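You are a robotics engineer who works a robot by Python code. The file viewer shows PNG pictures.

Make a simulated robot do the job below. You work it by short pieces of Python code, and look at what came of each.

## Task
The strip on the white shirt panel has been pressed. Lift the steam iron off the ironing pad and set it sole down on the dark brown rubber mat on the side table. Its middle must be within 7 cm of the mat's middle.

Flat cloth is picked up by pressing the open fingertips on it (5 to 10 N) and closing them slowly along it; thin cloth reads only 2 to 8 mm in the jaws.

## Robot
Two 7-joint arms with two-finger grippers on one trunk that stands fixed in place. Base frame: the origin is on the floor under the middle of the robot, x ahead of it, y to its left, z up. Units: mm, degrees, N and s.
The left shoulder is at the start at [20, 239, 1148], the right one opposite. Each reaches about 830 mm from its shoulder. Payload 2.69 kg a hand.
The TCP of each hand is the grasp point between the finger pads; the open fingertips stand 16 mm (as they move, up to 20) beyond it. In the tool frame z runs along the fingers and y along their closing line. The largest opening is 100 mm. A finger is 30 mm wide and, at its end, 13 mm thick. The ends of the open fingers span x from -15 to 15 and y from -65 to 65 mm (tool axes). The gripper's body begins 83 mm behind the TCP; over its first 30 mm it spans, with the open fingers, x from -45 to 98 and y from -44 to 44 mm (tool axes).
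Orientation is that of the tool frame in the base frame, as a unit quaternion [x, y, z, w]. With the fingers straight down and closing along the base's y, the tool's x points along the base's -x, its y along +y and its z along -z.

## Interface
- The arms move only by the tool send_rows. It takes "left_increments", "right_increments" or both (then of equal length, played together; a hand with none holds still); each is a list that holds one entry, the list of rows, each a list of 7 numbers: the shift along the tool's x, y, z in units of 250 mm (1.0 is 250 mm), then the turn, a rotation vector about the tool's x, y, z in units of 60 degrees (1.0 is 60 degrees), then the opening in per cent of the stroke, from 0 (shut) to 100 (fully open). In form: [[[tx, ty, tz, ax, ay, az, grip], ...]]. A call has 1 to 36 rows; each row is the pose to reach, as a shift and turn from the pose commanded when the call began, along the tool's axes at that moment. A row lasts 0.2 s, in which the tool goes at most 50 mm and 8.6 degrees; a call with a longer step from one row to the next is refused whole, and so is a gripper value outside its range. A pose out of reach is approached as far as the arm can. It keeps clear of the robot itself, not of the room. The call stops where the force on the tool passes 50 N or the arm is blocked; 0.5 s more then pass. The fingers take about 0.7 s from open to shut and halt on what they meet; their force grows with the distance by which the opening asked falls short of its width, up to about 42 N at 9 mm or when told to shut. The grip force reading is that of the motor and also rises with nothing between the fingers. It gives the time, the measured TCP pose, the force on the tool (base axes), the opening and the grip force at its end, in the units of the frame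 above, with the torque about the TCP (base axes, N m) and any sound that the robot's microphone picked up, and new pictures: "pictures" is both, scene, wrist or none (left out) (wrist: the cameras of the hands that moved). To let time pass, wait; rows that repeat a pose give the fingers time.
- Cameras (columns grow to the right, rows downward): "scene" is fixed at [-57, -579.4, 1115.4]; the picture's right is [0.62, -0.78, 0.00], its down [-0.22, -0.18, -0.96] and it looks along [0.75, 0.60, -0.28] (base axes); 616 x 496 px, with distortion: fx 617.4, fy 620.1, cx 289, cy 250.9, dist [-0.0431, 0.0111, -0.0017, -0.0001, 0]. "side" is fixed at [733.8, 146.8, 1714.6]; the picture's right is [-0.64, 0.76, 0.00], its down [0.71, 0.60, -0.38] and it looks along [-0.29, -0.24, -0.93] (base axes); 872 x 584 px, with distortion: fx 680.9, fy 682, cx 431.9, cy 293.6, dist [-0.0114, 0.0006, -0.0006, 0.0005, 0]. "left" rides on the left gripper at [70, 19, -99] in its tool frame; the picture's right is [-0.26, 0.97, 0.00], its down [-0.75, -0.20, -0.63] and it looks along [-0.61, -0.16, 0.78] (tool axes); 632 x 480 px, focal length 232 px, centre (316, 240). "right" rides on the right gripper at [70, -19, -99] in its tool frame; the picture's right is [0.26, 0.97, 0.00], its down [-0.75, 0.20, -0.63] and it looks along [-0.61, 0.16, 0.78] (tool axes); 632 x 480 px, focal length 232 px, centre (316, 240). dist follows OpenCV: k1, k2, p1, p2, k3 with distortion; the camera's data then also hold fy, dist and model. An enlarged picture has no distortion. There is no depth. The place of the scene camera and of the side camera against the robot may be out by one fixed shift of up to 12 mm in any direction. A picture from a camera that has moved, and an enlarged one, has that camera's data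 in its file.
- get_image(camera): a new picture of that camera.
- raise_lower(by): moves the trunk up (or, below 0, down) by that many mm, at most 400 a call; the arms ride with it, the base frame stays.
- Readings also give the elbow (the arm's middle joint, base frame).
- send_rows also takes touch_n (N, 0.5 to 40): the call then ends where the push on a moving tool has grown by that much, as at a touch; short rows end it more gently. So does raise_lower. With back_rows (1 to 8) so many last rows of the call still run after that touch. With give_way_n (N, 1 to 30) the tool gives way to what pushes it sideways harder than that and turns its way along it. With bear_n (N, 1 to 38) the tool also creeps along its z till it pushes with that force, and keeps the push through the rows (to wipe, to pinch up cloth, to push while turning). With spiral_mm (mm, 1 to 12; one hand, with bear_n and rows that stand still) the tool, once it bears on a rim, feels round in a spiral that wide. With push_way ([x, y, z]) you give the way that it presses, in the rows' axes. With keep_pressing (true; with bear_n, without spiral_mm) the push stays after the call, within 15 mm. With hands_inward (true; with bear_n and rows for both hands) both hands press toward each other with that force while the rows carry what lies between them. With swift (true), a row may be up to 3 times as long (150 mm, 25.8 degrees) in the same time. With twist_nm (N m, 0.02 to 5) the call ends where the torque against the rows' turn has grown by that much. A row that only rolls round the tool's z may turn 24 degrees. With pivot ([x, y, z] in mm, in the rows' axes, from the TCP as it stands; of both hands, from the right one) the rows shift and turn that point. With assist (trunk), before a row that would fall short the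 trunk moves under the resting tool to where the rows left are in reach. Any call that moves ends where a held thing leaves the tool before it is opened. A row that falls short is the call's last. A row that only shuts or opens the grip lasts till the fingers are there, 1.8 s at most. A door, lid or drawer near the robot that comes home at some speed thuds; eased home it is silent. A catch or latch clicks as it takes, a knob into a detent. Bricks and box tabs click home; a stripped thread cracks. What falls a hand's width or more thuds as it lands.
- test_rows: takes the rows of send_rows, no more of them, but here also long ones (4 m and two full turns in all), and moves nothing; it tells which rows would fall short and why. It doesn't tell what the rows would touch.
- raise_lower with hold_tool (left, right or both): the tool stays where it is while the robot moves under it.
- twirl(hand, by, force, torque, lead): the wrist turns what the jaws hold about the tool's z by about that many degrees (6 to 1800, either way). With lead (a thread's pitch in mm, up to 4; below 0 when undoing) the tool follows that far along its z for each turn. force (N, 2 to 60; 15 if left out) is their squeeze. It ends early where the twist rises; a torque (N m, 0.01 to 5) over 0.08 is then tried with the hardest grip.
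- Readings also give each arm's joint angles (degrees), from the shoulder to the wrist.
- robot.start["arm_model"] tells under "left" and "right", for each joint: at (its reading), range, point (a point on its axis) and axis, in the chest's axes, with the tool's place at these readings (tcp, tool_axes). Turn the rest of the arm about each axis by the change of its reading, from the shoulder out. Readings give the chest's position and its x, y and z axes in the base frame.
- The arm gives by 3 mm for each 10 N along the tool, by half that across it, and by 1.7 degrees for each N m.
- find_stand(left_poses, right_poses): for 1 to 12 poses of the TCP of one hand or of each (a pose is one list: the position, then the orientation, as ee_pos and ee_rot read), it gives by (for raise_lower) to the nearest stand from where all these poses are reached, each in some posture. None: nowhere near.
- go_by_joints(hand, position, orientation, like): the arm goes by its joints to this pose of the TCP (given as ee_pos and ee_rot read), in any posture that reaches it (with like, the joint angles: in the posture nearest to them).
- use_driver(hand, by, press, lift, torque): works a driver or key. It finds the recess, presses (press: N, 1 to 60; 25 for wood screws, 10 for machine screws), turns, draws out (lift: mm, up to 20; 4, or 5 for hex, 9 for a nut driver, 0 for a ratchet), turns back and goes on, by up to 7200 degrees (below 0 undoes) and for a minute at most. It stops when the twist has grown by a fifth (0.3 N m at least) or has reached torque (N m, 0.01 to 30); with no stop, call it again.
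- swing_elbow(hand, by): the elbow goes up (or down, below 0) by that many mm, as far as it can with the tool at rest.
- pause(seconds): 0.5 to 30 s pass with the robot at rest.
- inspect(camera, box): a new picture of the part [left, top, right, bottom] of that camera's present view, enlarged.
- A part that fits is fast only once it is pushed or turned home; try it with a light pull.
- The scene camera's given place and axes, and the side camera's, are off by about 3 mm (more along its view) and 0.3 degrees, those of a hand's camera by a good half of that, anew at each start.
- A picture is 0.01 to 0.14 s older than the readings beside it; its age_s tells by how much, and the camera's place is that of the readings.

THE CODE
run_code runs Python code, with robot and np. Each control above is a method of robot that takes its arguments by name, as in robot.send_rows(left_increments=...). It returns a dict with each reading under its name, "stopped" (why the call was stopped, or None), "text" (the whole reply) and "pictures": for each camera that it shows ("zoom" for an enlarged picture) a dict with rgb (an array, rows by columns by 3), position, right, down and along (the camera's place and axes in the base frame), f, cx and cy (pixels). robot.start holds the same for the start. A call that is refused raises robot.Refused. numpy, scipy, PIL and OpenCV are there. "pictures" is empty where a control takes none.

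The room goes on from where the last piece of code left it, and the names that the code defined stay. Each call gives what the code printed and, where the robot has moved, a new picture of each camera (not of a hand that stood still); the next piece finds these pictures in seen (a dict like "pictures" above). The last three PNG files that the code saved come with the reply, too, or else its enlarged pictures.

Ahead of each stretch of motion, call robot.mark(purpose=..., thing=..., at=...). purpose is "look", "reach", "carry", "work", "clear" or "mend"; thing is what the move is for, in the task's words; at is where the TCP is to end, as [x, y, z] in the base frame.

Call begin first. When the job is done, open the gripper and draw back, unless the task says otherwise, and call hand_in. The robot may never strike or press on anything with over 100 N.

Request:
begin()

```text
The code runs in /workdir/runs/start0.
time_s: 0.0
left_ee_pos: [423.0, 83.2, 1035.8]
left_ee_rot: [-0.001, 1.0, 0.0, -0.001]
left_ft_force: [0.1, 0.0, -1.0]
left_ft_torque: [-0.03, -0.02, 0.03]
left_gripper_width: 99.9
left_grip_force: 0.0
left_joint angles: [151.8, -1.8, 26.9, 105.3, -15.2, -48.7, 34.9]
left_elbow: [193.0, 215.3, 1418.6]
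right_ee_pos: [478.5, -310.3, 1056.6]
right_ee_rot: [0.001, 1.0, 0.001, -0.001]
right_ft_force: [-0.9, 0.3, -0.8]
right_ft_torque: [0.0, 0.03, -0.02]
right_gripper_width: 99.9
right_grip_force: 0.0
right_joint angles: [151.6, 6.6, -6.2, 96.0, -3.2, -54.1, -6.7]
right_elbow: [198.8, -278.7, 1414.1]
trunk travel left (down, up): [-375.0, 315.0]
chest position: [19.7, 0.4, 1148.3]
chest axes: [[0.9999, -0.0002, -0.0173], [0.0002, 1.0, 0.0], [0.0173, 0.0, 0.9999]]
at 0 s; pictures: scene, right, left, side
```

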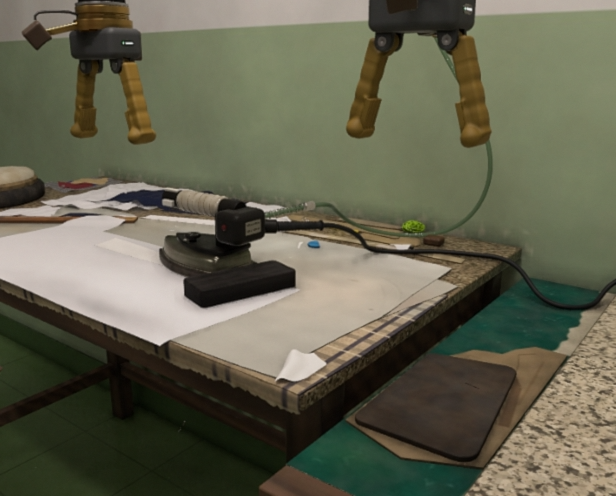

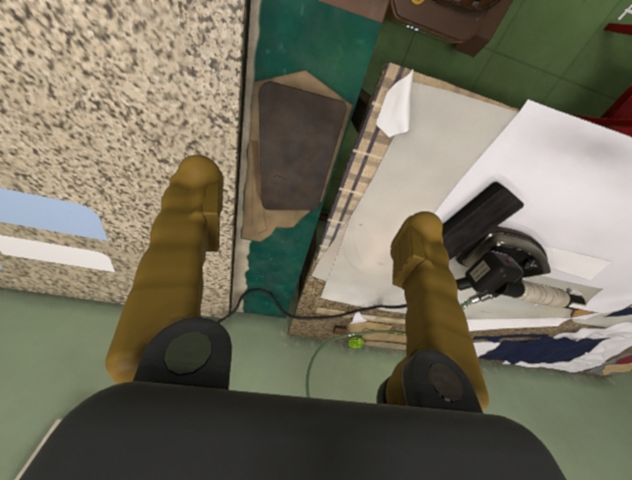

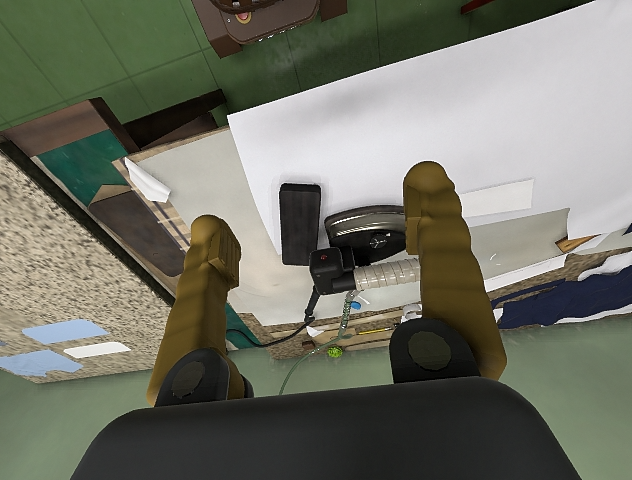

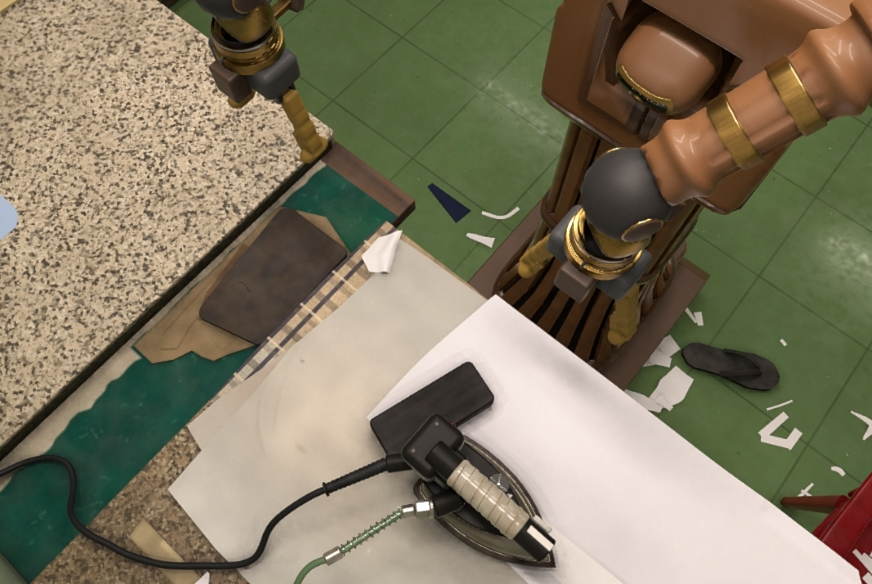

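```python
from PIL import Image
print(robot.start.keys())
for k,v in robot.start['pictures'].items():
    print(k,{a:b for a,b in v.items() if a!='rgb'})
print(robot.start['arm_model'])
Z={}
def insp(cam,box,name):
    r=robot.inspect(camera=cam,box=box)
    p=r['pictures']['zoom']; Z[name]=p
    Image.fromarray(p['rgb']).save(name+'.png')
    print(name,p['rgb'].shape,{a:b for a,b in p.items() if a!='rgb'})
insp('side',[350,340,590,584],'s_iron')
insp('scene',[140,160,340,320],'c_iron')
insp('left',[260,160,460,340],'l_iron')
```

```text
dict_keys(['stopped', 'text', 'time_s', 'left_ee_pos', 'left_ee_rot', 'left_ft_force', 'left_ft_torque', 'left_gripper_width', 'left_grip_force', 'left_joint angles', 'left_elbow', 'right_ee_pos', 'right_ee_rot', 'right_ft_force', 'right_ft_torque', 'right_gripper_width', 'right_grip_force', 'right_joint angles', 'right_elbow', 'trunk travel left (down, up)', 'chest position', 'chest axes', 'pictures', 'arm_model'])
scene {'position': array([ -57. , -579.4, 1115.4]), 'right': array([ 0.6223, -0.7828,  0.    ]), 'down': array([-0.2229, -0.1772, -0.9586]), 'along': array([ 0.7504,  0.5965, -0.2848]), 'f': 617.4, 'cx': 289.0, 'cy': 250.9, 'fy': 620.1, 'dist': array([-0.0431,  0.0111, -0.0017, -0.0001,  0.    ]), 'model': 'radial', 'age_s': 0.048}
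right {'position': array([ 407.3, -329.3, 1154.1]), 'right': array([-0.2574,  0.9663,  0.0023]), 'down': array([0.7513, 0.1987, 0.6293]), 'along': array([ 0.6077,  0.1637, -0.7771]), 'f': 232.2, 'cx': 316.0, 'cy': 240.0, 'age_s': 0.041}
left {'position': array([ 352.8,  102.9, 1135.4]), 'right': array([0.256 , 0.9667, 0.0013]), 'down': array([ 0.7519, -0.2   ,  0.6282]), 'along': array([ 0.6075, -0.1598, -0.7781]), 'f': 232.2, 'cx': 316.0, 'cy': 240.0, 'age_s': 0.041}
side {'position': array([ 733.8,  146.8, 1714.6]), 'right': array([-0.6449,  0.7643,  0.    ]), 'down': array([ 0.7075,  0.597 , -0.3783]), 'along': array([-0.2891, -0.244 , -0.9257]), 'f': 680.9, 'cx': 431.9, 'cy': 293.6, 'fy': 682.0, 'dist': array([-0.0114,  0.0006, -0.0006,  0.0005,  0.    ]), 'model': 'radial', 'age_s': 0.052}
{'left': {'at': [151.81, -1.83, 26.94, 105.25, -15.19, -48.71, 34.87], 'range': [[-66.0, 170.0], [-23.0, 147.0], [-147.0, 147.0], [2.0, 144.0], [-164.0, 164.0], [-115.0, 115.0], [-172.0, 172.0]], 'point': [[0.1, 169.8, 0.4], [0.1, 238.8, 0.4], [44.3, 235.8, 86.4], [170.7, 215.2, 274.6], [250.7, 169.9, 235.8], [379.8, 83.2, 106.4], [381.7, 83.3, 51.4]], 'axis': [[0.0, -1.0, 0.0], [-0.8894, 0.0, 0.4571], [-0.4569, 0.0318, -0.8889], [0.4159, 0.891, -0.1819], [-0.6384, 0.4285, 0.6394], [-0.5711, -0.8206, -0.0203], [-0.0335, -0.0014, 0.9994]], 'slides': [False, False, False, False, False, False, False], 'tcp': [386.7, 83.5, -98.5], 'tool_axes': [[-0.9994, -0.0003, -0.0335], [-0.0003, 1.0, 0.0014], [0.0335, 0.0014, -0.9994]]}, 'right': {'at': [151.55, 6.56, -6.16, 96.01, -3.21, -54.12, -6.7], 'range': [[-66.0, 170.0], [-23.0, 147.0], [-147.0, 147.0], [2.0, 144.0], [-164.0, 164.0], [-115.0, 115.0], [-172.0, 172.0]], 'point': [[0.1, -169.8, 0.4], [0.1, -238.8, 0.4], [44.4, -249.8, 85.7],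 [173.8, -278.8, 270.8], [268.4, -291.4, 242.0], [435.1, -310.4, 128.9], [436.9, -310.4, 73.9]], 'axis': [[0.0, -1.0, 0.0], [0.8873, 0.0, -0.4611], [0.4581, -0.1143, 0.8815], [0.1476, 0.9877, 0.0513], [0.8238, -0.094, -0.559], [-0.1166, -0.9932, -0.0049], [0.0333, 0.001, -0.9994]], 'slides': [False, False, False, False, False, False, False], 'tcp': [441.9, -310.2, -76.0], 'tool_axes': [[-0.9994, 0.0002, -0.0333], [0.0001, 1.0, 0.001], [0.0333, 0.001, -0.9994]]}}
s_iron (583, 872, 3) {'position': array([ 733.8,  146.8, 1714.6]), 'right': array([-0.6449,  0.7643,  0.    ]), 'down': array([ 0.7075,  0.597 , -0.3783]), 'along': array([-0.2891, -0.244 , -0.9257]), 'f': 1624.3, 'cx': 344.9, 'cy': -110.6, 'age_s': 0.052}
c_iron (500, 616, 3) {'position': array([ -57. , -579.4, 1115.4]), 'right': array([ 0.6223, -0.7828,  0.    ]), 'down': array([-0.2229, -0.1772, -0.9586]), 'along': array([ 0.7504,  0.5965, -0.2848]), 'f': 1896.1, 'cx': 459.1, 'cy': 283.3, 'age_s': 0.048}
l_iron (480, 632, 3) {'position': array([ 352.8,  102.9, 1135.4]), 'right': array([0.256 , 0.9667, 0.0013]), 'down': array([ 0.7519, -0.2   ,  0.6282]), 'along': array([ 0.6075, -0.1598, -0.7781]), 'f': 619.3, 'cx': 198.7, 'cy': 213.3, 'age_s': 0.041}
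at 0 s; pictures: s_iron.png, c_iron.png, l_iron.png
```

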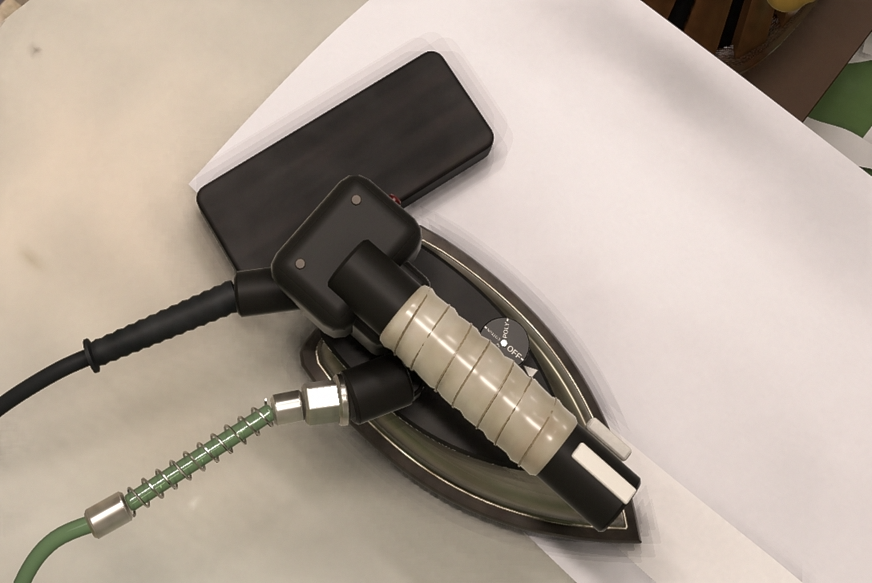

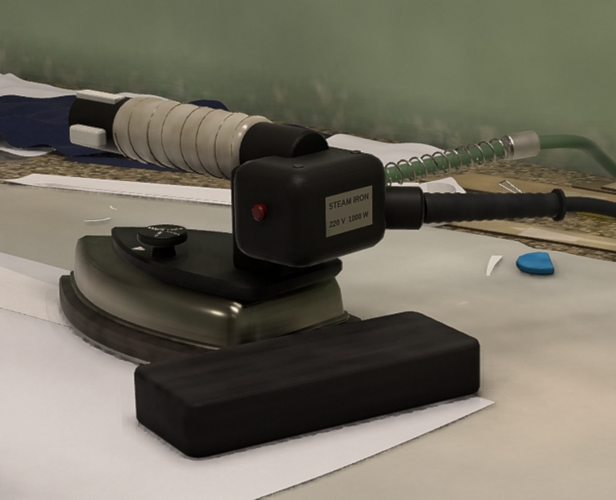

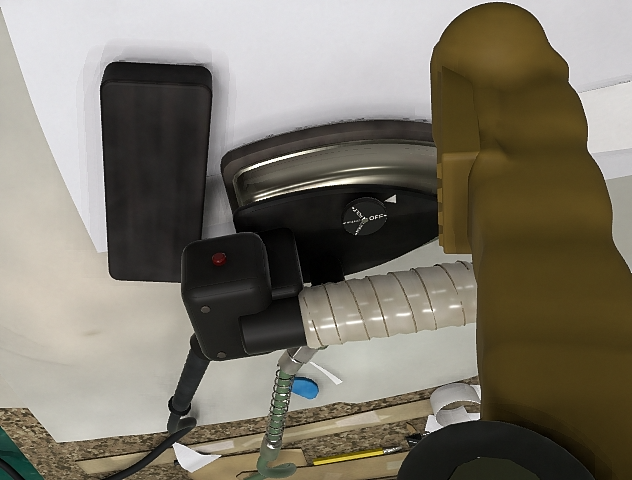

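```python
insp('side',[120,150,420,380],'s_mat')
insp('scene',[320,320,580,496],'c_mat')
insp('right',[220,40,420,260],'r_mat')
```

```text
s_mat (583, 872, 3) {'position': array([ 733.8,  146.8, 1714.6]), 'right': array([-0.6449,  0.7643,  0.    ]), 'down': array([ 0.7075,  0.597 , -0.3783]), 'along': array([-0.2891, -0.244 , -0.9257]), 'f': 1724.8, 'cx': 847.3, 'cy': 363.9, 'age_s': 0.052}
c_mat (500, 616, 3) {'position': array([ -57. , -579.4, 1115.4]), 'right': array([ 0.6223, -0.7828,  0.    ]), 'down': array([-0.2229, -0.1772, -0.9586]), 'along': array([ 0.7504,  0.5965, -0.2848]), 'f': 1436.0, 'cx': -72.3, 'cy': -119.0, 'age_s': 0.048}
r_mat (480, 632, 3) {'position': array([ 407.3, -329.3, 1154.1]), 'right': array([-0.2574,  0.9663,  0.0023]), 'down': array([0.7513, 0.1987, 0.6293]), 'along': array([ 0.6077,  0.1637, -0.7771]), 'f': 506.7, 'cx': 307.3, 'cy': 436.4, 'age_s': 0.041}
at 0 s; pictures: s_mat.png, c_mat.png, r_mat.png
```

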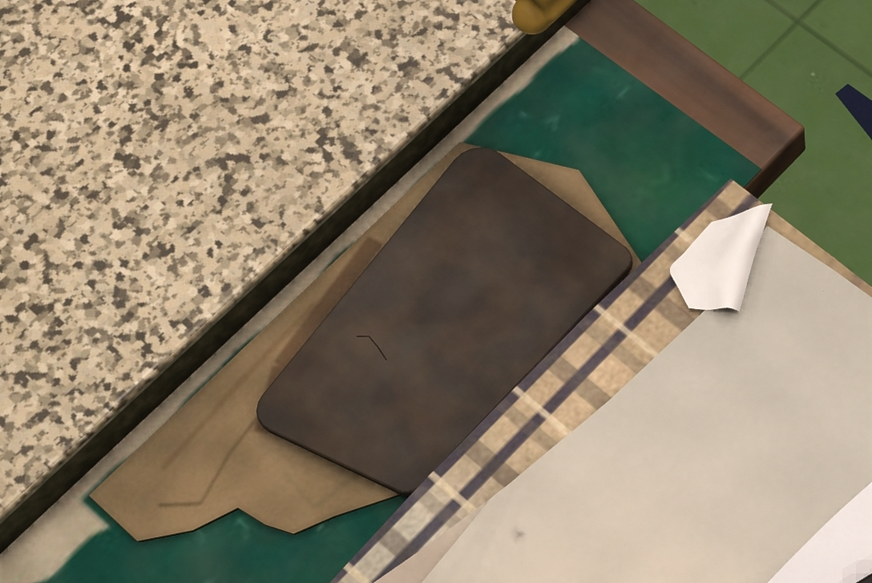

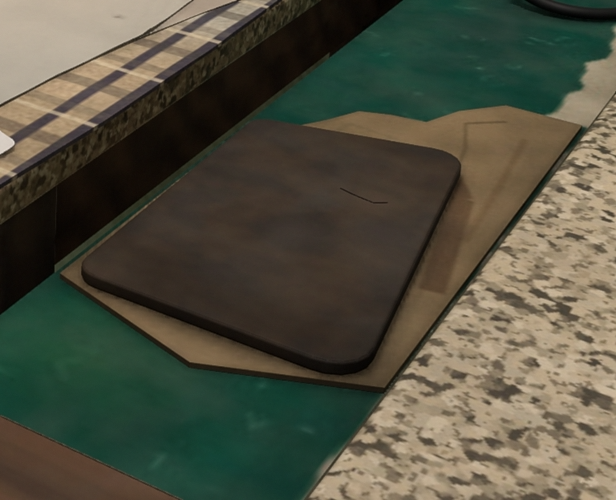

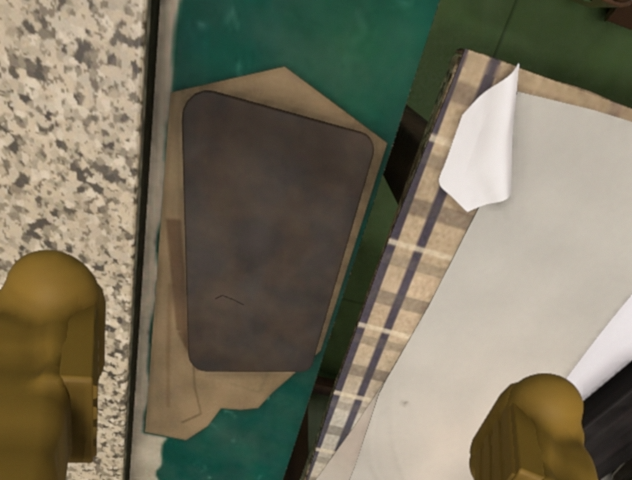

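```python
insp('right',[430,170,630,340],'r_iron')
insp('scene',[260,20,616,330],'c_cord')
insp('right',[180,230,500,420],'r_cord')
```

```text
r_iron (480, 632, 3) {'position': array([ 407.3, -329.3, 1154.1]), 'right': array([-0.2574,  0.9663,  0.0023]), 'down': array([0.7513, 0.1987, 0.6293]), 'along': array([ 0.6077,  0.1637, -0.7771]), 'f': 655.7, 'cx': -260.2, 'cy': 197.6, 'age_s': 0.041}
c_cord (500, 616, 3) {'position': array([ -57. , -579.4, 1115.4]), 'right': array([ 0.6223, -0.7828,  0.    ]), 'down': array([-0.2229, -0.1772, -0.9586]), 'along': array([ 0.7504,  0.5965, -0.2848]), 'f': 986.9, 'cx': 82.0, 'cy': 372.4, 'age_s': 0.048}
r_cord (480, 632, 3) {'position': array([ 407.3, -329.3, 1154.1]), 'right': array([-0.2574,  0.9663,  0.0023]), 'down': array([0.7513, 0.1987, 0.6293]), 'along': array([ 0.6077,  0.1637, -0.7771]), 'f': 458.6, 'cx': 268.6, 'cy': 72.1, 'age_s': 0.041}
at 0 s; pictures: r_iron.png, c_cord.png, r_cord.png
```

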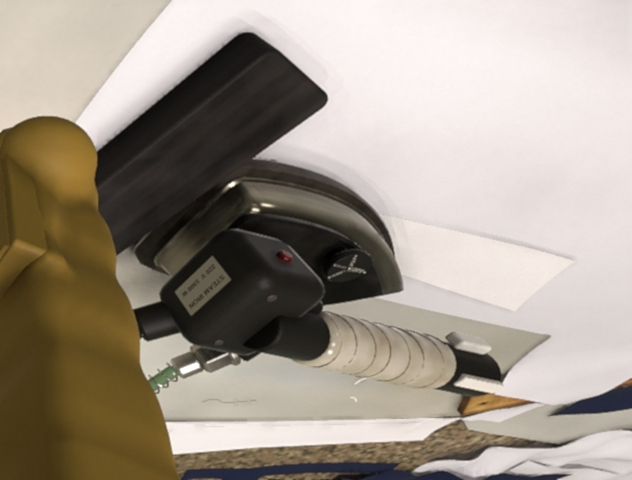

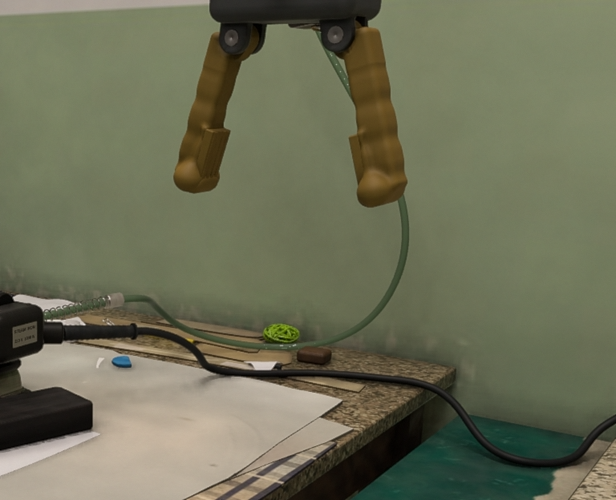

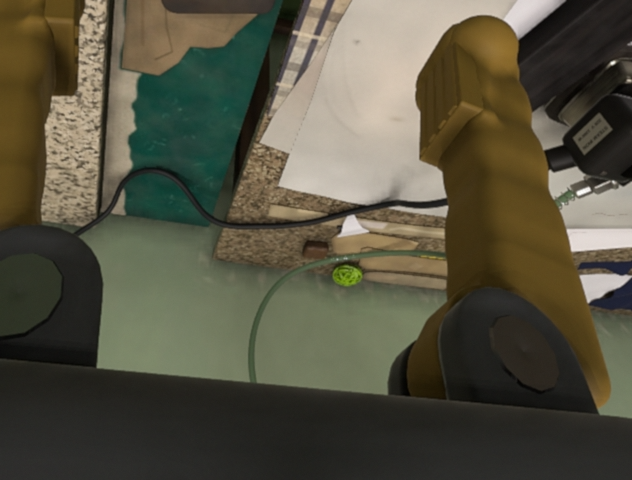

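```python
import cv2
for k,v in robot.start['pictures'].items(): Z[k]=v
def ray(n,u,v):
    p=Z[n] if isinstance(n,str) else n
    x=(u-p['cx'])/p['f']; y=(v-p['cy'])/p.get('fy',p['f'])
    if 'dist' in p:
        K=np.array([[p['f'],0,p['cx']],[0,p['fy'],p['cy']],[0,0,1]])
        x,y=cv2.undistortPoints(np.array([[[u,v]]],float),K,np.array(p['dist']))[0,0]
    d=p['along']+x*p['right']+y*p['down']
    return np.array(p['position'],float),d/np.linalg.norm(d)
def tri(obs,name=''):
    A=np.zeros((3,3));b=np.zeros(3);R=[]
    for o in obs:
        c,d=ray(*o);M=np.eye(3)-np.outer(d,d);A+=M;b+=M@c;R.append((c,M))
    X=np.linalg.solve(A,b)
    print(name,X.round(1),[round(float(np.linalg.norm(M@(X-c))),1) for c,M in R])
    return X
def onz(n,u,v,z):
    c,d=ray(n,u,v);return c+d*(z-c[2])/d[2]
def proj(n,X):
    p=Z[n] if isinstance(n,str) else n
    d=np.array(X,float)-p['position'];x=d@p['right']/(d@p['along']);y=d@p['down']/(d@p['along'])
    if 'dist' in p:
        k=p['dist'];r2=x*x+y*y;s=1+k[0]*r2+k[1]*r2*r2
        x,y=x*s+2*k[2]*x*y+k[3]*(r2+2*x*x),y*s+k[2]*(r2+2*y*y)+2*k[3]*x*y
    return np.array([p['cx']+p['f']*x,p['cy']+p.get('fy',p['f'])*y])
F={'red':[('s_iron',396,200),('c_iron',259,212),('l_iron',219,259),('r_iron',284,257)],
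'screw1':[('s_iron',356,199),('l_iron',205,309),('r_iron',272,298)],
'screw2':[('s_iron',300,263),('l_iron',221,354),('r_iron',247,345)],
'dial':[('s_iron',504,343),('l_iron',364,220),('r_iron',349,268),('c_iron',162,231)],
'topbtn':[('s_iron',604,472),('r_iron',478,384),('c_iron',100,94)],
'sidebtn':[('s_iron',608,437),('r_iron',468,342),('c_iron',88,135)],
'scratch':[('s_mat',370,336),('c_mat',372,202),('r_mat',224,295)],
'card1':[('s_mat',579,169),('c_mat',189,363),('r_mat',285,67)],
'card2':[('s_mat',90,496),('c_mat',581,125),('r_mat',146,432)],
'papertip':[('s_mat',772,204),('r_mat',518,64)],
'tablecorner':[('s_mat',733,180),('r_mat',462,49)],
'shirtcorner':[('s_iron',190,185),('c_iron',495,402),('l_iron',97,252)],
'shirtcorner2':[('side',497,295),('scene',161,345),('left',228,115),('right',528,100)],
}
P={}
for k,o in F.items():
    P[k]=tri(o,k)
    h=[x for x in o if x[0][0] in 'lr']
    if len(h)==2: tri(h,'   hand only')
    h=[x for x in o if x[0][0] in 'sc']
    if len(h)==2: tri(h,'   fixed only')
```

```text
red [587.   55.2 879.9] [3.2, 5.0, 2.2, 5.3]
   hand only [587.8  52.4 876.7] [1.7, 1.7]
   fixed only [588.6  59.  883.7] [0.3, 0.3]
screw1 [603.6  42.2 897.7] [2.3, 2.8, 1.8]
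   hand only [602.4  40.2 899. ] [1.7, 1.7]
screw2 [640.7  44.3 903.5] [6.1, 3.7, 6.6]
   hand only [632.3  42.2 908.6] [1.0, 1.0]
dial [602.8 141.6 852.6] [3.6, 3.5, 5.3, 5.4]
   hand only [602.6 137.9 850.5] [2.2, 2.2]
   fixed only [604.3 145.5 856.3] [1.1, 1.1]
topbtn [628.3 216.  912.2] [1.1, 5.8, 5.8]
   fixed only [628.9 217.  917.4] [1.5, 1.5]
sidebtn [612.  209.4 892.9] [1.1, 5.7, 5.5]
   fixed only [612.7 210.4 898. ] [1.1, 1.1]
scratch [ 602.  -347.8  743.1] [3.9, 3.7, 5.6]
   fixed only [ 605.5 -344.9  744.5] [1.1, 1.1]
card1 [ 433.9 -334.   735.3] [3.5, 2.2, 4.1]
   fixed only [ 436.3 -331.5  735.4] [1.1, 1.1]
card2 [ 780.5 -404.1  734.1] [3.7, 4.7, 6.5]
   fixed only [ 783.6 -401.   736.8] [1.0, 1.0]
papertip [ 391.5 -202.5  780. ] [0.3, 0.3]
tablecorner [ 392.3 -235.3  771.6] [1.3, 1.3]
shirtcorner [639.9 -48.4 792.7] [3.0, 1.6, 3.6]
   fixed only [642.2 -46.2 793.2] [0.0, 0.0]
shirtcorner2 [384.3 -27.4 786.6] [4.1, 4.1, 1.6, 6.2]
   hand only [383.8 -30.  781.6] [2.5, 2.5]
   fixed only [386.3 -23.7 789.4] [1.7, 1.7]
at 0 s; pictures: none, as the robot has not moved
```

```python
from scipy.optimize import least_squares
from scipy.spatial.transform import Rotation as Rot
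import copy
Z0=copy.deepcopy(Z)
grp=lambda n:{'s_':'side','c_':'scene','l_':'left','r_':'right'}.get(n[:2],n)
cams=['side','scene','left','right']
F2={k:v for k,v in F.items() if k not in('screw2',)}
F2['screw2']=F['screw2'][:2]
keys=list(F2)
def corr(p,g,x):
    i=cams.index(g);q=dict(p)
    t=x[3+6*i:6+6*i]+(x[:3] if i<2 else 0);R=Rot.from_rotvec(np.radians(x[6+6*i:9+6*i])).as_matrix()
    q['position']=p['position']+t
    for a in('right','down','along'): q[a]=R@p[a]
    return q
def res(x):
    r=list(x[:3]/7)
    for i in range(4):
        s=1 if i<2 else .55
        r+=list(x[3+6*i:6+6*i]/(2.2*s))+list(x[6+6*i:9+6*i]/(.2*s))
    for j,k in enumerate(keys):
        X=x[27+3*j:30+3*j]
        for n,u,v in F2[k]:
            r+=list((proj(corr(Z0[n],grp(n),x),X)-[u,v])/(1.5 if '_' in n else 1))
    return np.array(r)
x0=np.r_[np.zeros(27),np.concatenate([P[k] for k in keys])]
s=least_squares(res,x0,loss='soft_l1');xc=s.x
print(xc[:3].round(1),xc[3:27].reshape(4,6).round(2),s.cost)
for n in Z0: Z[n]=corr(Z0[n],grp(n),xc)
for k in keys: P[k]=tri(F2[k],k)
insp('side',[430,420,580,584],'s_h')
insp('scene',[150,175,280,280],'c_h')
insp('right',[490,250,610,330],'r_h')
for n in('s_h','c_h','r_h'): Z[n]=corr(Z[n],grp(n),xc)
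```

```text
[-2.1 -2.8 -6.9] [[ 0.12 -0.54 -0.12 -0.17 -0.05  0.05]
 [-0.32  0.27 -0.37  0.08  0.14 -0.32]
 [-1.25 -0.01 -0.39  0.    0.06  0.01]
 [ 1.46  0.09  0.57  0.02 -0.1  -0.01]] 8.719432019650828
red [588.1  52.5 876.4] [0.6, 0.4, 0.2, 0.5]
screw1 [603.5  40.  898.6] [0.6, 0.3, 0.4]
dial [603.7 138.8 849.4] [0.1, 0.6, 0.2, 0.6]
topbtn [628.4 210.3 909.9] [0.2, 0.2, 0.3]
sidebtn [612.2 203.8 890.6] [0.0, 0.1, 0.1]
scratch [ 603.6 -351.5  736.2] [0.3, 0.3, 0.6]
card1 [ 434.3 -337.5  728. ] [0.3, 0.0, 0.3]
card2 [ 782.6 -408.5  727.6] [0.1, 0.1, 0.2]
papertip [ 394.3 -204.2  785.6] [0.3, 0.3]
tablecorner [ 395.2 -236.7  777.4] [0.7, 0.7]
shirtcorner [640.9 -53.  785.3] [0.5, 0.1, 0.5]
shirtcorner2 [384.5 -29.9 782.3] [1.1, 2.0, 0.6, 1.0]
screw2 [645.7  39.  897.2] [0.3, 0.3]
s_h (583, 872, 3) {'position': array([ 733.8,  146.8, 1714.6]), 'right': array([-0.6449,  0.7643,  0.    ]), 'down': array([ 0.7075,  0.597 , -0.3783]), 'along': array([-0.2891, -0.244 , -0.9257]), 'f': 2413.9, 'cx': 176.2, 'cy': -447.7, 'age_s': 0.052}
c_h (500, 616, 3) {'position': array([ -57. , -579.4, 1115.4]), 'right': array([ 0.6223, -0.7828,  0.    ]), 'down': array([-0.2229, -0.1772, -0.9586]), 'along': array([ 0.7504,  0.5965, -0.2848]), 'f': 2916.9, 'cx': 658.3, 'cy': 360.1, 'age_s': 0.048}
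r_h (480, 632, 3) {'position': array([ 407.3, -329.3, 1154.1]), 'right': array([-0.2574,  0.9663,  0.0023]), 'down': array([0.7513, 0.1987, 0.6293]), 'along': array([ 0.6077,  0.1637, -0.7771]), 'f': 1223.0, 'cx': -916.4, 'cy': -23.3, 'age_s': 0.041}
at 0 s; pictures: s_h.png, c_h.png, r_h.png
```

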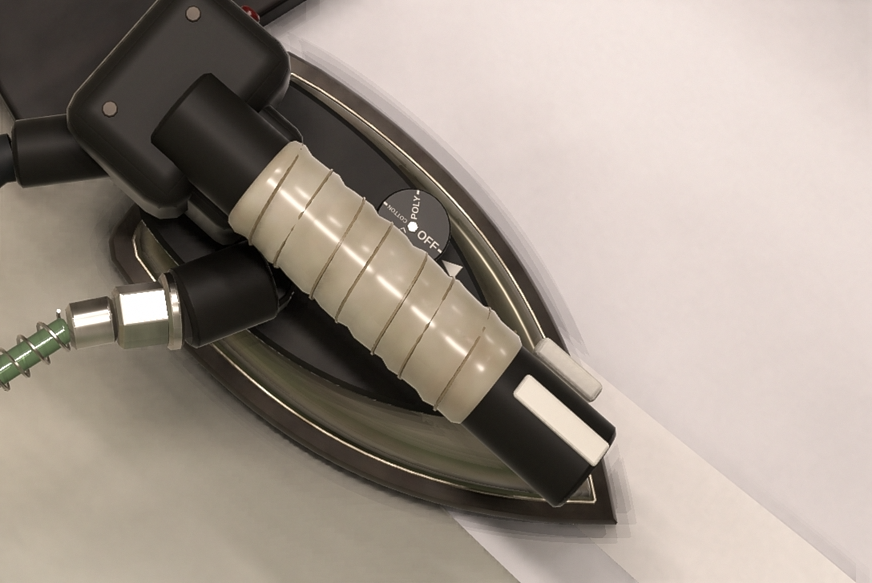

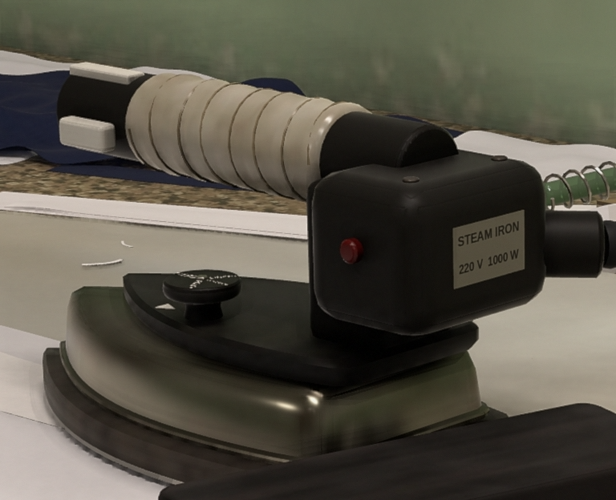

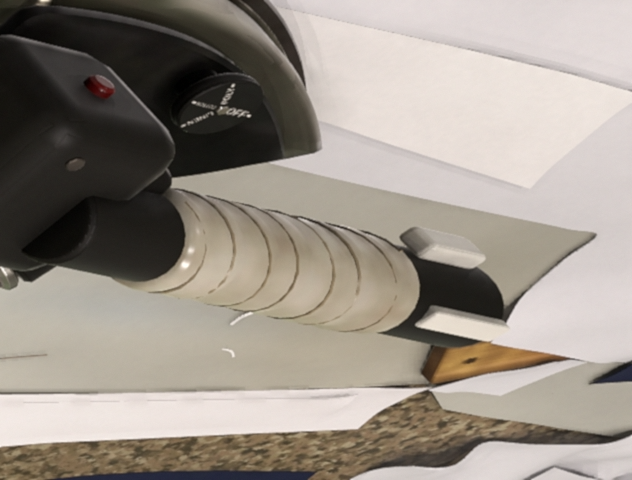

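```python
np.set_printoptions(suppress=True,precision=1)
# handle
for z in (888,892,896):
    print(z,[onz('s_h',*p,z)[:2] for p in [(296,142),(230,218),(520,340),(457,424),(390,220),(332,312)]])
# handle axis height from scene view
for X in ([625.5,y,z] for y in (90,135,180) for z in (875,893,911)): print(X,proj('c_h',X),proj('l_iron',X),proj('r_h',X))
print('sole')
for p in [(616,522),(130,283),(110,245),(295,55),(440,165),(300,440),(560,340),(450,510)]: print(p,onz('s_h',*p,795))
print(onz('l_iron',221,158,795),onz('r_iron',134,250,795),onz('r_iron',150,265,795))
print('block')
tri([('s_iron',434,52),('c_iron',190,391),('l_iron',103,80)])
for p in [(434,50),(495,135),(194,198)]: print(onz('s_iron',*p,822))
print('mat')
def inter(a,b,c,d):
    a,b,c,d=[np.array(x[:2]) for x in(a,b,c,d)]
    t=np.linalg.solve(np.c_[b-a,c-d],c-a);return a+t[0]*(b-a)
for n,E in [('r_mat',[[(215,91),(360,131)],[(372,155),(316,352)],[(300,371),(205,371)],[(189,350),(183,115)]]),
            ('s_mat',[[(502,155),(622,243)],[(625,277),(520,384)],[(390,489),(270,431)],[(262,397),(455,160)]])]:
    L=[[onz(n,*p,736) for p in e] for e in E]
    C=np.array([inter(*L[i],*L[(i+1)%4]) for i in range(4)])
    print(n,C,C.mean(0),[ (round(np.linalg.norm(C[i]-C[i-1])),round(np.degrees(np.arctan2(*(C[i]-C[i-1])[::-1])),1)) for i in range(4)])
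print('granite edge')
for z in (740,760,780,800,820):
    print(z,onz('s_mat',560,8,z),onz('s_mat',0,530,z),onz('c_mat',312,495,z),onz('c_mat',612,100,z),onz('r_mat',147,20,z),onz('r_mat',128,470,z))
print('table edge',onz('s_mat',733,180,778),onz('s_mat',335,580,778))
print('cord')
tri([('s_iron',90,355),('c_iron',561,204),('l_iron',178,410)])
tri([('s_iron',108,515),('c_iron',523,145),('l_iron',270,452)])
```

```text
888 [array([613.1,  92.4]), array([646.3,  91.4]), array([615.2, 187.5]), array([648.6, 187.6]), array([612.7, 132. ]), array([647.7, 135.6])]
892 [array([613.7,  92.7]), array([646.7,  91.6]), array([615.8, 187.3]), array([649. , 187.4]), array([613.3, 132.1]), array([648.1, 135.7])]
896 [array([614.3,  92.9]), array([647.1,  91.9]), array([616.3, 187.1]), array([649.4, 187.2]), array([613.9, 132.2]), array([648.5, 135.7])]
[625.5, 90, 875] [347.4 214.5] [294.5 289.5] [104.6 179.8]
[625.5, 90, 893] [345.6 162.2] [298.3 312.1] [140.  221.2]
[625.5, 90, 911] [343.8 109.3] [302.4 336.6] [178.  265.6]
[625.5, 135, 875] [253.1 195.6] [370.5 275.7] [212.  201.9]
[625.5, 135, 893] [250.9 144.6] [377.4 298.2] [250.4 243.3]
[625.5, 135, 911] [248.7  93. ] [384.9 322.6] [291.6 287.7]
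[625.5, 180, 875] [163.8 177.7] [449.5 261.3] [315.7 223.3]
[625.5, 180, 893] [161.2 127.9] [459.8 283.7] [357.  264.7]
[625.5, 180, 911] [158.5  77.6] [471. 308.] [401. 309.]
sole
(616, 522) [628.8 255.  795. ]
(130, 283) [677.7  72.3 795. ]
(110, 245) [672.2  58.1 795. ]
(295, 55) [574.9  66.1 795. ]
(440, 165) [571.8 132.6 795. ]
(300, 440) [679.4 153.4 795. ]
(560, 340) [592.7 203.5 795. ]
(450, 510) [663.3 208.2 795. ]
[575.1  59.3 795. ] [664.2  48.6 795. ] [674.9  70.5 795. ]
block
 [495.9   9.5 816.7] [2.1, 1.9, 3.0]
[498.5   9.1 822. ]
[514.8  65.8 822. ]
[648.5 -38.3 822. ]
mat
r_mat [[ 455.5 -263.6]
 [ 658.  -258.6]
 [ 687.9 -371.3]
 [ 459.5 -402.6]] [ 565.2 -324.1] [(139, np.float64(91.7)), (203, np.float64(1.4)), (117, np.float64(-75.2)), (230, np.float64(-172.2))]
s_mat [[ 457.1 -259.4]
 [ 661.6 -258.9]
 [ 690.2 -370.2]
 [ 462.2 -402. ]] [ 567.8 -322.6] [(143, np.float64(92.1)), (205, np.float64(0.1)), (115, np.float64(-75.6)), (230, np.float64(-172.1))]
granite edge
740 [ 358.5 -425.   740. ] [ 829.6 -425.5  740. ] [ 374.9 -419.3  740. ] [ 801.2 -419.4  740. ] [ 432.4 -426.8  740. ] [ 831.8 -422.3  740. ]
760 [ 366.2 -413.3  760. ] [ 827.6 -413.7  760. ] [ 351.3 -428.2  760. ] [ 754.5 -428.2  760. ] [ 431.3 -422.1  760. ] [ 811.4 -417.8  760. ]
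780 [ 373.9 -401.5  780. ] [ 825.6 -402.   780. ] [ 327.8 -437.   780. ] [ 707.7 -437.1  780. ] [ 430.1 -417.4  780. ] [ 791.  -413.3  780. ]
800 [ 381.7 -389.8  800. ] [ 823.6 -390.2  800. ] [ 304.2 -445.8  800. ] [ 661.  -445.9  800. ] [ 429.  -412.7  800. ] [ 770.6 -408.8  800. ]
820 [ 389.4 -378.   820. ] [ 821.5 -378.5  820. ] [ 280.6 -454.7  820. ] [ 614.2 -454.7  820. ] [ 427.8 -408.   820. ] [ 750.2 -404.3  820. ]
table edge [ 394.7 -236.1  778. ] [ 724.4 -238.3  778. ]
cord
 [745.5 -17.5 860.5] [0.8, 1.2, 1.5]
 [793.5  43.1 876.6] [1.0, 1.7, 2.0]
at 0 s; pictures: none, as the robot has not moved
```

```python
insp('scene',[335,10,505,160],'c_f');Z['c_f']=corr(Z['c_f'],'scene',xc)
insp('side',[0,380,460,584],'s_cord');Z['s_cord']=corr(Z['s_cord'],'side',xc)
insp('left',[180,270,440,420],'l_cord');Z['l_cord']=corr(Z['l_cord'],'left',xc)
def Rz(a): return Rot.from_euler('z',a,degrees=True).as_matrix()
def toolR(rho,phi,sgn=-1,yaw=-1.5):
    r,p=np.radians([rho,phi])
    z=np.array([np.cos(p)*np.sin(r),np.sin(p),-np.cos(p)*np.cos(r)])
    y=np.array([np.cos(r),0,np.sin(r)])
    x=np.cross(y,z)
    if np.sign(x[1])!=sgn: x,y=-x,-y
    return Rz(yaw)@np.c_[x,y,z]
pose=lambda p,R:[float(v) for v in list(p)+list(Rot.from_matrix(R).as_quat())]
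G=np.array([630.5,128,893.])
for rho,phi in [(0,0),(15,30),(20,20),(20,25),(20,30),(25,20),(25,25),(28,15),(35,0),(40,0)]:
    R=toolR(rho,phi)
    w=G-205*R[:,2]
    out=[]
    for ps in ([pose(G,R)],[pose(G,R),pose(G+[0,0,70],R),pose([548,-324,844],Rz(-92)@R)],[pose(G,R),pose(G+[0,0,70],R),pose([586,-324,844],Rz(88)@R)]):
        try: out.append(robot.find_stand(right_poses=ps)['text'][:110])
        except robot.Refused as e: out.append(str(e))
    print(rho,phi,round(np.hypot(w[0]-20,w[1]+239)),round(w[2]),out)
```

```text
c_f (500, 616, 3) {'position': array([ -57. , -579.4, 1115.4]), 'right': array([ 0.6, -0.8,  0. ]), 'down': array([-0.2, -0.2, -1. ]), 'along': array([ 0.8,  0.6, -0.3]), 'f': 2040.6, 'cx': -128.7, 'cy': 799.7, 'age_s': 0.048}
s_cord (583, 872, 3) {'position': array([ 733.8,  146.8, 1714.6]), 'right': array([-0.6,  0.8,  0. ]), 'down': array([ 0.7,  0.6, -0.4]), 'along': array([-0.3, -0.2, -0.9]), 'f': 1280.9, 'cx': 819.1, 'cy': 22.7, 'age_s': 0.052}
l_cord (480, 632, 3) {'position': array([ 352.8,  102.9, 1135.4]), 'right': array([0.3, 1. , 0. ]), 'down': array([ 0.8, -0.2,  0.6]), 'along': array([ 0.6, -0.2, -0.8]), 'f': 564.5, 'cx': 330.6, 'cy': -15.2, 'age_s': 0.041}
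0 0 712 1098 ['by: None', 'by: None', 'by: None']
15 30 622 1064 ['by: None', 'by: None', 'by: None']
20 20 620 1074 ['by: None', 'by: None', 'by: None']
20 25 613 1068 ['by: None', 'by: None', 'by: None']
20 30 608 1060 ['by: None', 'by: None', 'by: None']
25 20 606 1068 ['by: None', 'by: None', 'by: None']
25 25 600 1061 ['by: None', 'by: None', 'by: None']
28 15 605 1068 ['by: None', 'by: None', 'by: None']
35 0 616 1061 ['by: None', 'by: None', 'by: None']
40 0 605 1050 ['by: None', 'by: None', 'by: None']
at 0 s; pictures: scene, side, c_f.png, s_cord.png, l_cord.png
```

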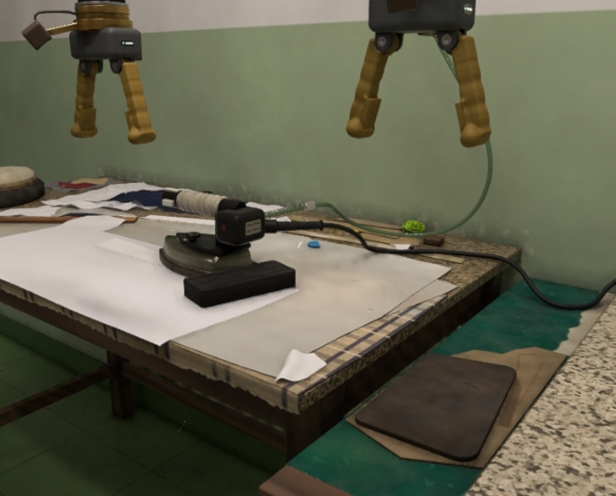

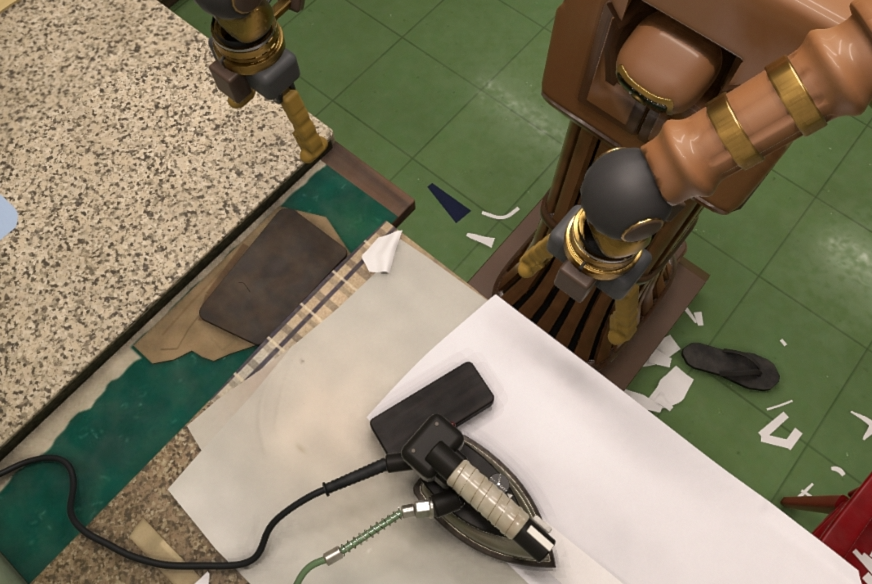

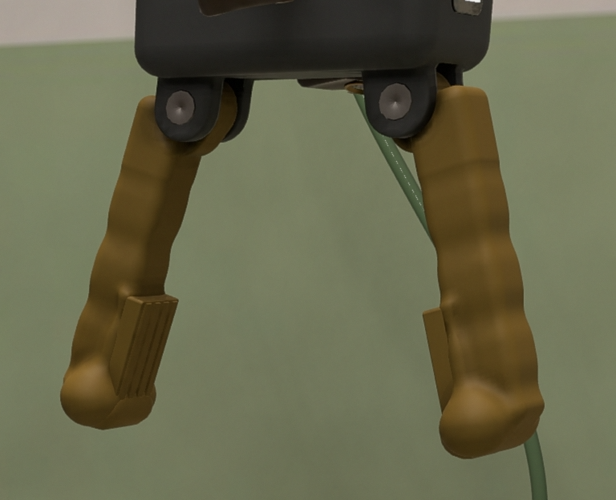

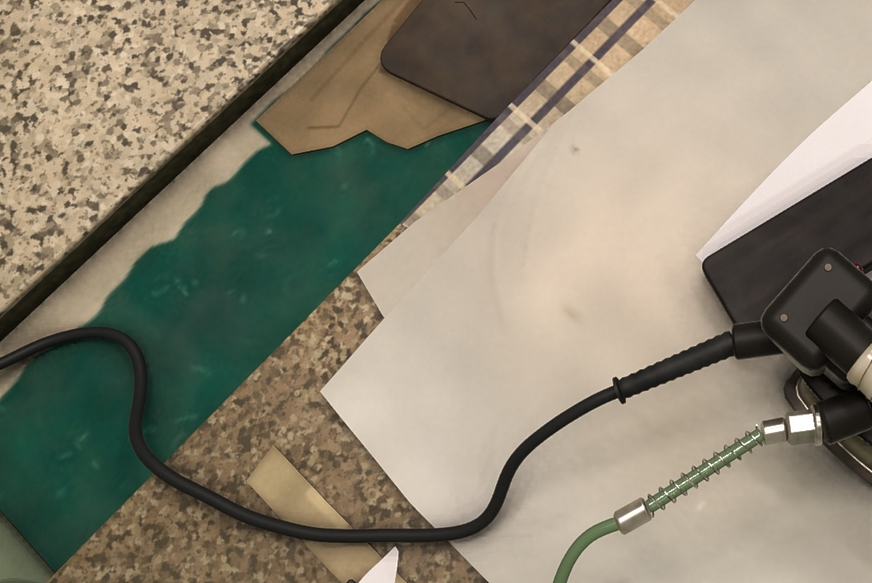

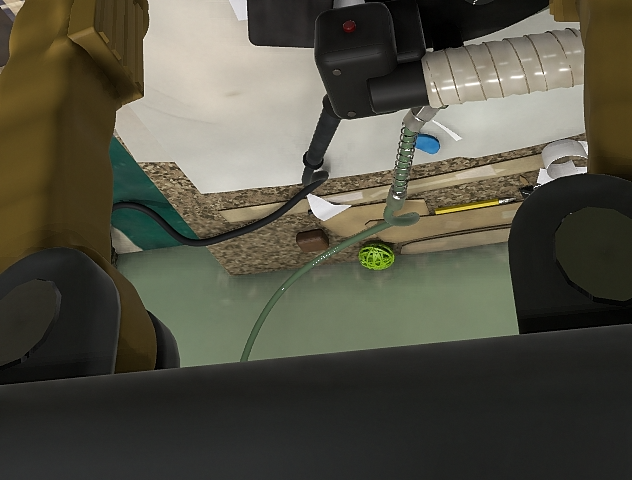

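```python
AM=robot.start['arm_model']
CA=np.array(robot.start['chest axes']).T; CP=np.array(robot.start['chest position'])
def fk(h,q,dz=0,full=False):
    m=AM[h];R=np.eye(3);t=np.zeros(3);pts=[]
    for i in range(7):
        a=np.array(m['axis'][i],float);a/=np.linalg.norm(a);p=np.array(m['point'][i],float)
        pts.append(CA@(R@p+t)+CP+[0,0,dz])
        Ri=Rot.from_rotvec(a*np.radians(q[i]-m['at'][i])).as_matrix()
        t=t+R@(p-Ri@p);R=R@Ri
    p=CA@(R@np.array(m['tcp'])+t)+CP+[0,0,dz];Rt=CA@R@np.array(m['tool_axes']).T
    return (p,Rt,np.array(pts)) if full else (p,Rt)
print(CA.round(4).tolist())
for h in('left','right'): print(fk(h,AM[h]['at'])[0],robot.start[h+'_ee_pos'])
def rows_to(p0,R0,ps,Rs,gs):
    out=[]
    for p,R,g in zip(ps,Rs,gs):
        out.append([float(v) for v in list(R0.T@(np.array(p)-p0)/250)+list(np.degrees(Rot.from_matrix(R0.T@R).as_rotvec())/60)+[g]])
    return out
def cur(r,h): return np.array(r[h+'_ee_pos'],float),Rot.from_quat(r[h+'_ee_rot']).as_matrix()
p0,R0=cur(robot.start,'right')
for rho,phi in [(25,25),(40,0),(35,30)]:
    print(robot.test_rows(right_increments=[rows_to(p0,R0,[G],[toolR(rho,phi)],[60])])['text'])
p0,R0=cur(robot.start,'left')
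for rho,phi in [(0,0),(10,0),(20,0)]:
    print(robot.test_rows(left_increments=[rows_to(p0,R0,[G],[toolR(rho,phi)],[60])])['text'])
```

```text
[[0.9999, 0.0002, 0.0173], [-0.0002, 1.0, 0.0], [-0.0173, 0.0, 0.9999]]
[ 404.7   83.8 1043.1] [423.0, 83.2, 1035.8]
[ 460.2 -309.9 1064.7] [478.5, -310.3, 1056.6]
every row is in reach
right hand would fall short: row 1 (row 1: the arm would meet the other arm; short by 143.0 mm and 28.0 degrees; no clear posture reaches the last pose from here; it does with the tool turned by [16.0, -22.0, 14.0] degrees about the base axes; with assist the robot looks for a place from which the rows are in reach)
every row is in reach
every row is in reach
every row is in reach
every row is in reach
at 0 s; pictures: scene, side
```

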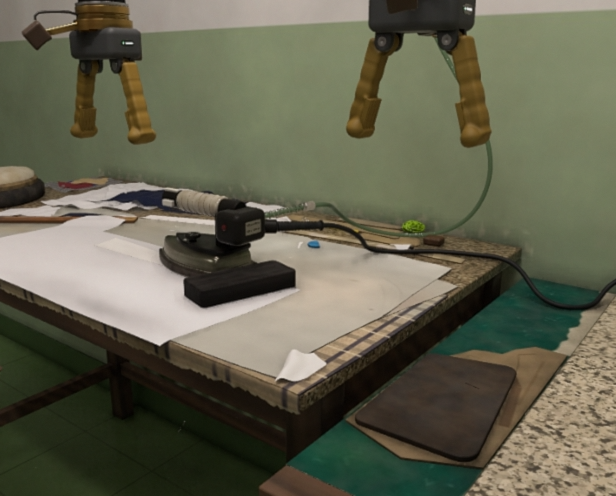

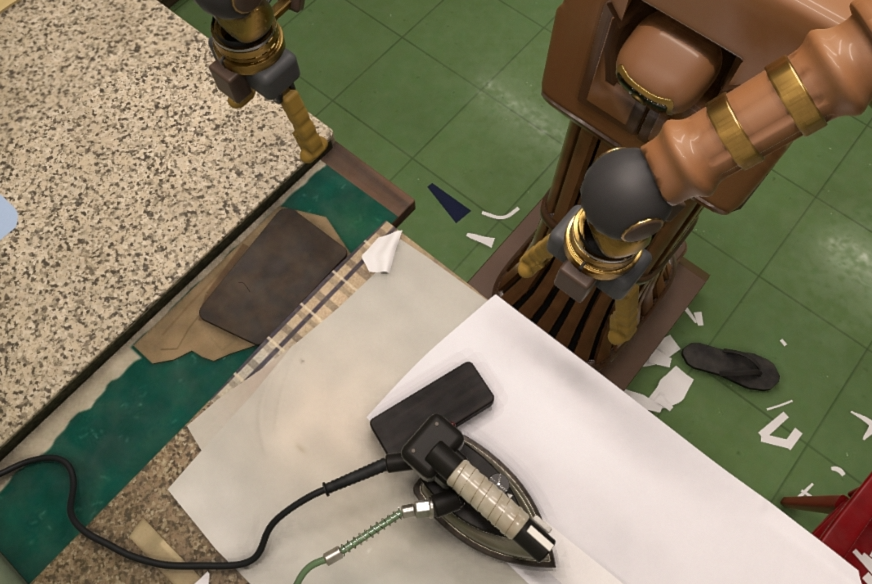

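```python
pR,RR=cur(robot.start,'right');pL,RL=cur(robot.start,'left')
def test(ps,Rs,left=None):
    kw=dict(right_increments=[rows_to(pR,RR,ps,Rs,[60]*len(ps))])
    if left is not None: kw['left_increments']=[rows_to(pL,RL,[pL+left]*len(ps),[RL]*len(ps),[100]*len(ps))]
    try: return robot.test_rows(**kw)['text'][:260]
    except robot.Refused as e: return 'REF '+str(e)
for rho,phi in [(0,30),(10,30),(15,20),(15,30),(20,10),(20,20),(20,25),(25,10),(25,15),(25,20),(30,0),(35,0)]:
    R=toolR(rho,phi)
    print(rho,phi,'|',test([G+[0,-60,110],G-60*R[:,2],G],[R]*3),'\n     moved L |',test([G+[0,-60,110],G-60*R[:,2],G],[R]*3,np.array([-40,200,0])))
```

```text
0 30 | right hand would fall short: row 1, 2, 3 (row 1: the arm is stretched; short by 21.0 mm and 5.0 degrees; no clear posture reaches the last pose from here; with assist the robot looks for a place from which the rows are in reach) 
     moved L | right hand would fall short: row 1, 2, 3 (row 1: the arm is stretched; short by 21.0 mm and 5.0 degrees; no clear posture reaches the last pose from here; with assist the robot looks for a place from which the rows are in reach)
10 30 | right hand would fall short: row 3 (row 3: the arm is stretched; short by 29.0 mm and 0.0 degrees; no clear posture reaches the last pose from here; it does with the tool turned by [22.0, -19.0, -7.0] degrees about the base axes; with assist the robot looks fo 
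     moved L | right hand would fall short: row 3 (row 3: the arm is stretched; short by 29.0 mm and 0.0 degrees; no clear posture reaches the last pose from here; it does with the tool turned by [22.0, -19.0, -7.0] degrees about the base axes; with assist the robot looks fo
15 20 | right hand would fall short: row 3 (row 3: joint 2 at its end (1 is at the shoulder); short by 23.0 mm and 0.0 degrees; no clear posture reaches the last pose from here; it does with the tool turned by [22.0, -20.0, -1.0] degrees about the base axes; with assi 
     moved L | right hand would fall short: row 3 (row 3: joint 2 at its end (1 is at the shoulder); short by 23.0 mm and 0.0 degrees; no clear posture reaches the last pose from here; it does with the tool turned by [22.0, -20.0, -1.0] degrees about the base axes; with assi
15 30 | every row is in reach 
     moved L | every row is in reach
20 10 | right hand would fall short: row 3 (row 3: joint 2 at its end (1 is at the shoulder); short by 29.0 mm and 0.0 degrees; no clear posture reaches the last pose from here; with assist the robot looks for a place from which the rows are in reach) 
     moved L | right hand would fall short: row 3 (row 3: joint 2 at its end (1 is at the shoulder); short by 29.0 mm and 0.0 degrees; no clear posture reaches the last pose from here; with assist the robot looks for a place from which the rows are in reach)
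20 20 | every row is in reach 
     moved L | every row is in reach
20 25 | every row is in reach 
     moved L | every row is in reach
25 10 | right hand would fall short: row 2 (row 2: the arm would meet the other arm; short by 10.0 mm and 0.0 degrees; another posture of the arm reaches the last pose; with assist the robot looks for a place from which the rows are in reach) 
     moved L | every row is in reach
25 15 | every row is in reach 
     moved L | every row is in reach
25 20 | every row is in reach 
     moved L | every row is in reach
30 0 | right hand would fall short: row 2, 3 (row 2: the arm would meet the other arm; short by 66.0 mm and 0.0 degrees; no clear posture reaches the last pose from here; with assist the robot looks for a place from which the rows are in reach) 
     moved L | right hand would fall short: row 3 (row 3: joint 2 at its end (1 is at the shoulder); short by 22.0 mm and 0.0 degrees; no clear posture reaches the last pose from here; with assist the robot looks for a place from which the rows are in reach)
35 0 | right hand would fall short: row 2, 3 (row 2: the arm would meet the other arm; short by 89.0 mm and 0.0 degrees; no clear posture reaches the last pose from here; with assist the robot looks for a place from which the rows are in reach) 
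     moved L | every row is in reach
at 0 s; pictures: scene, side
```

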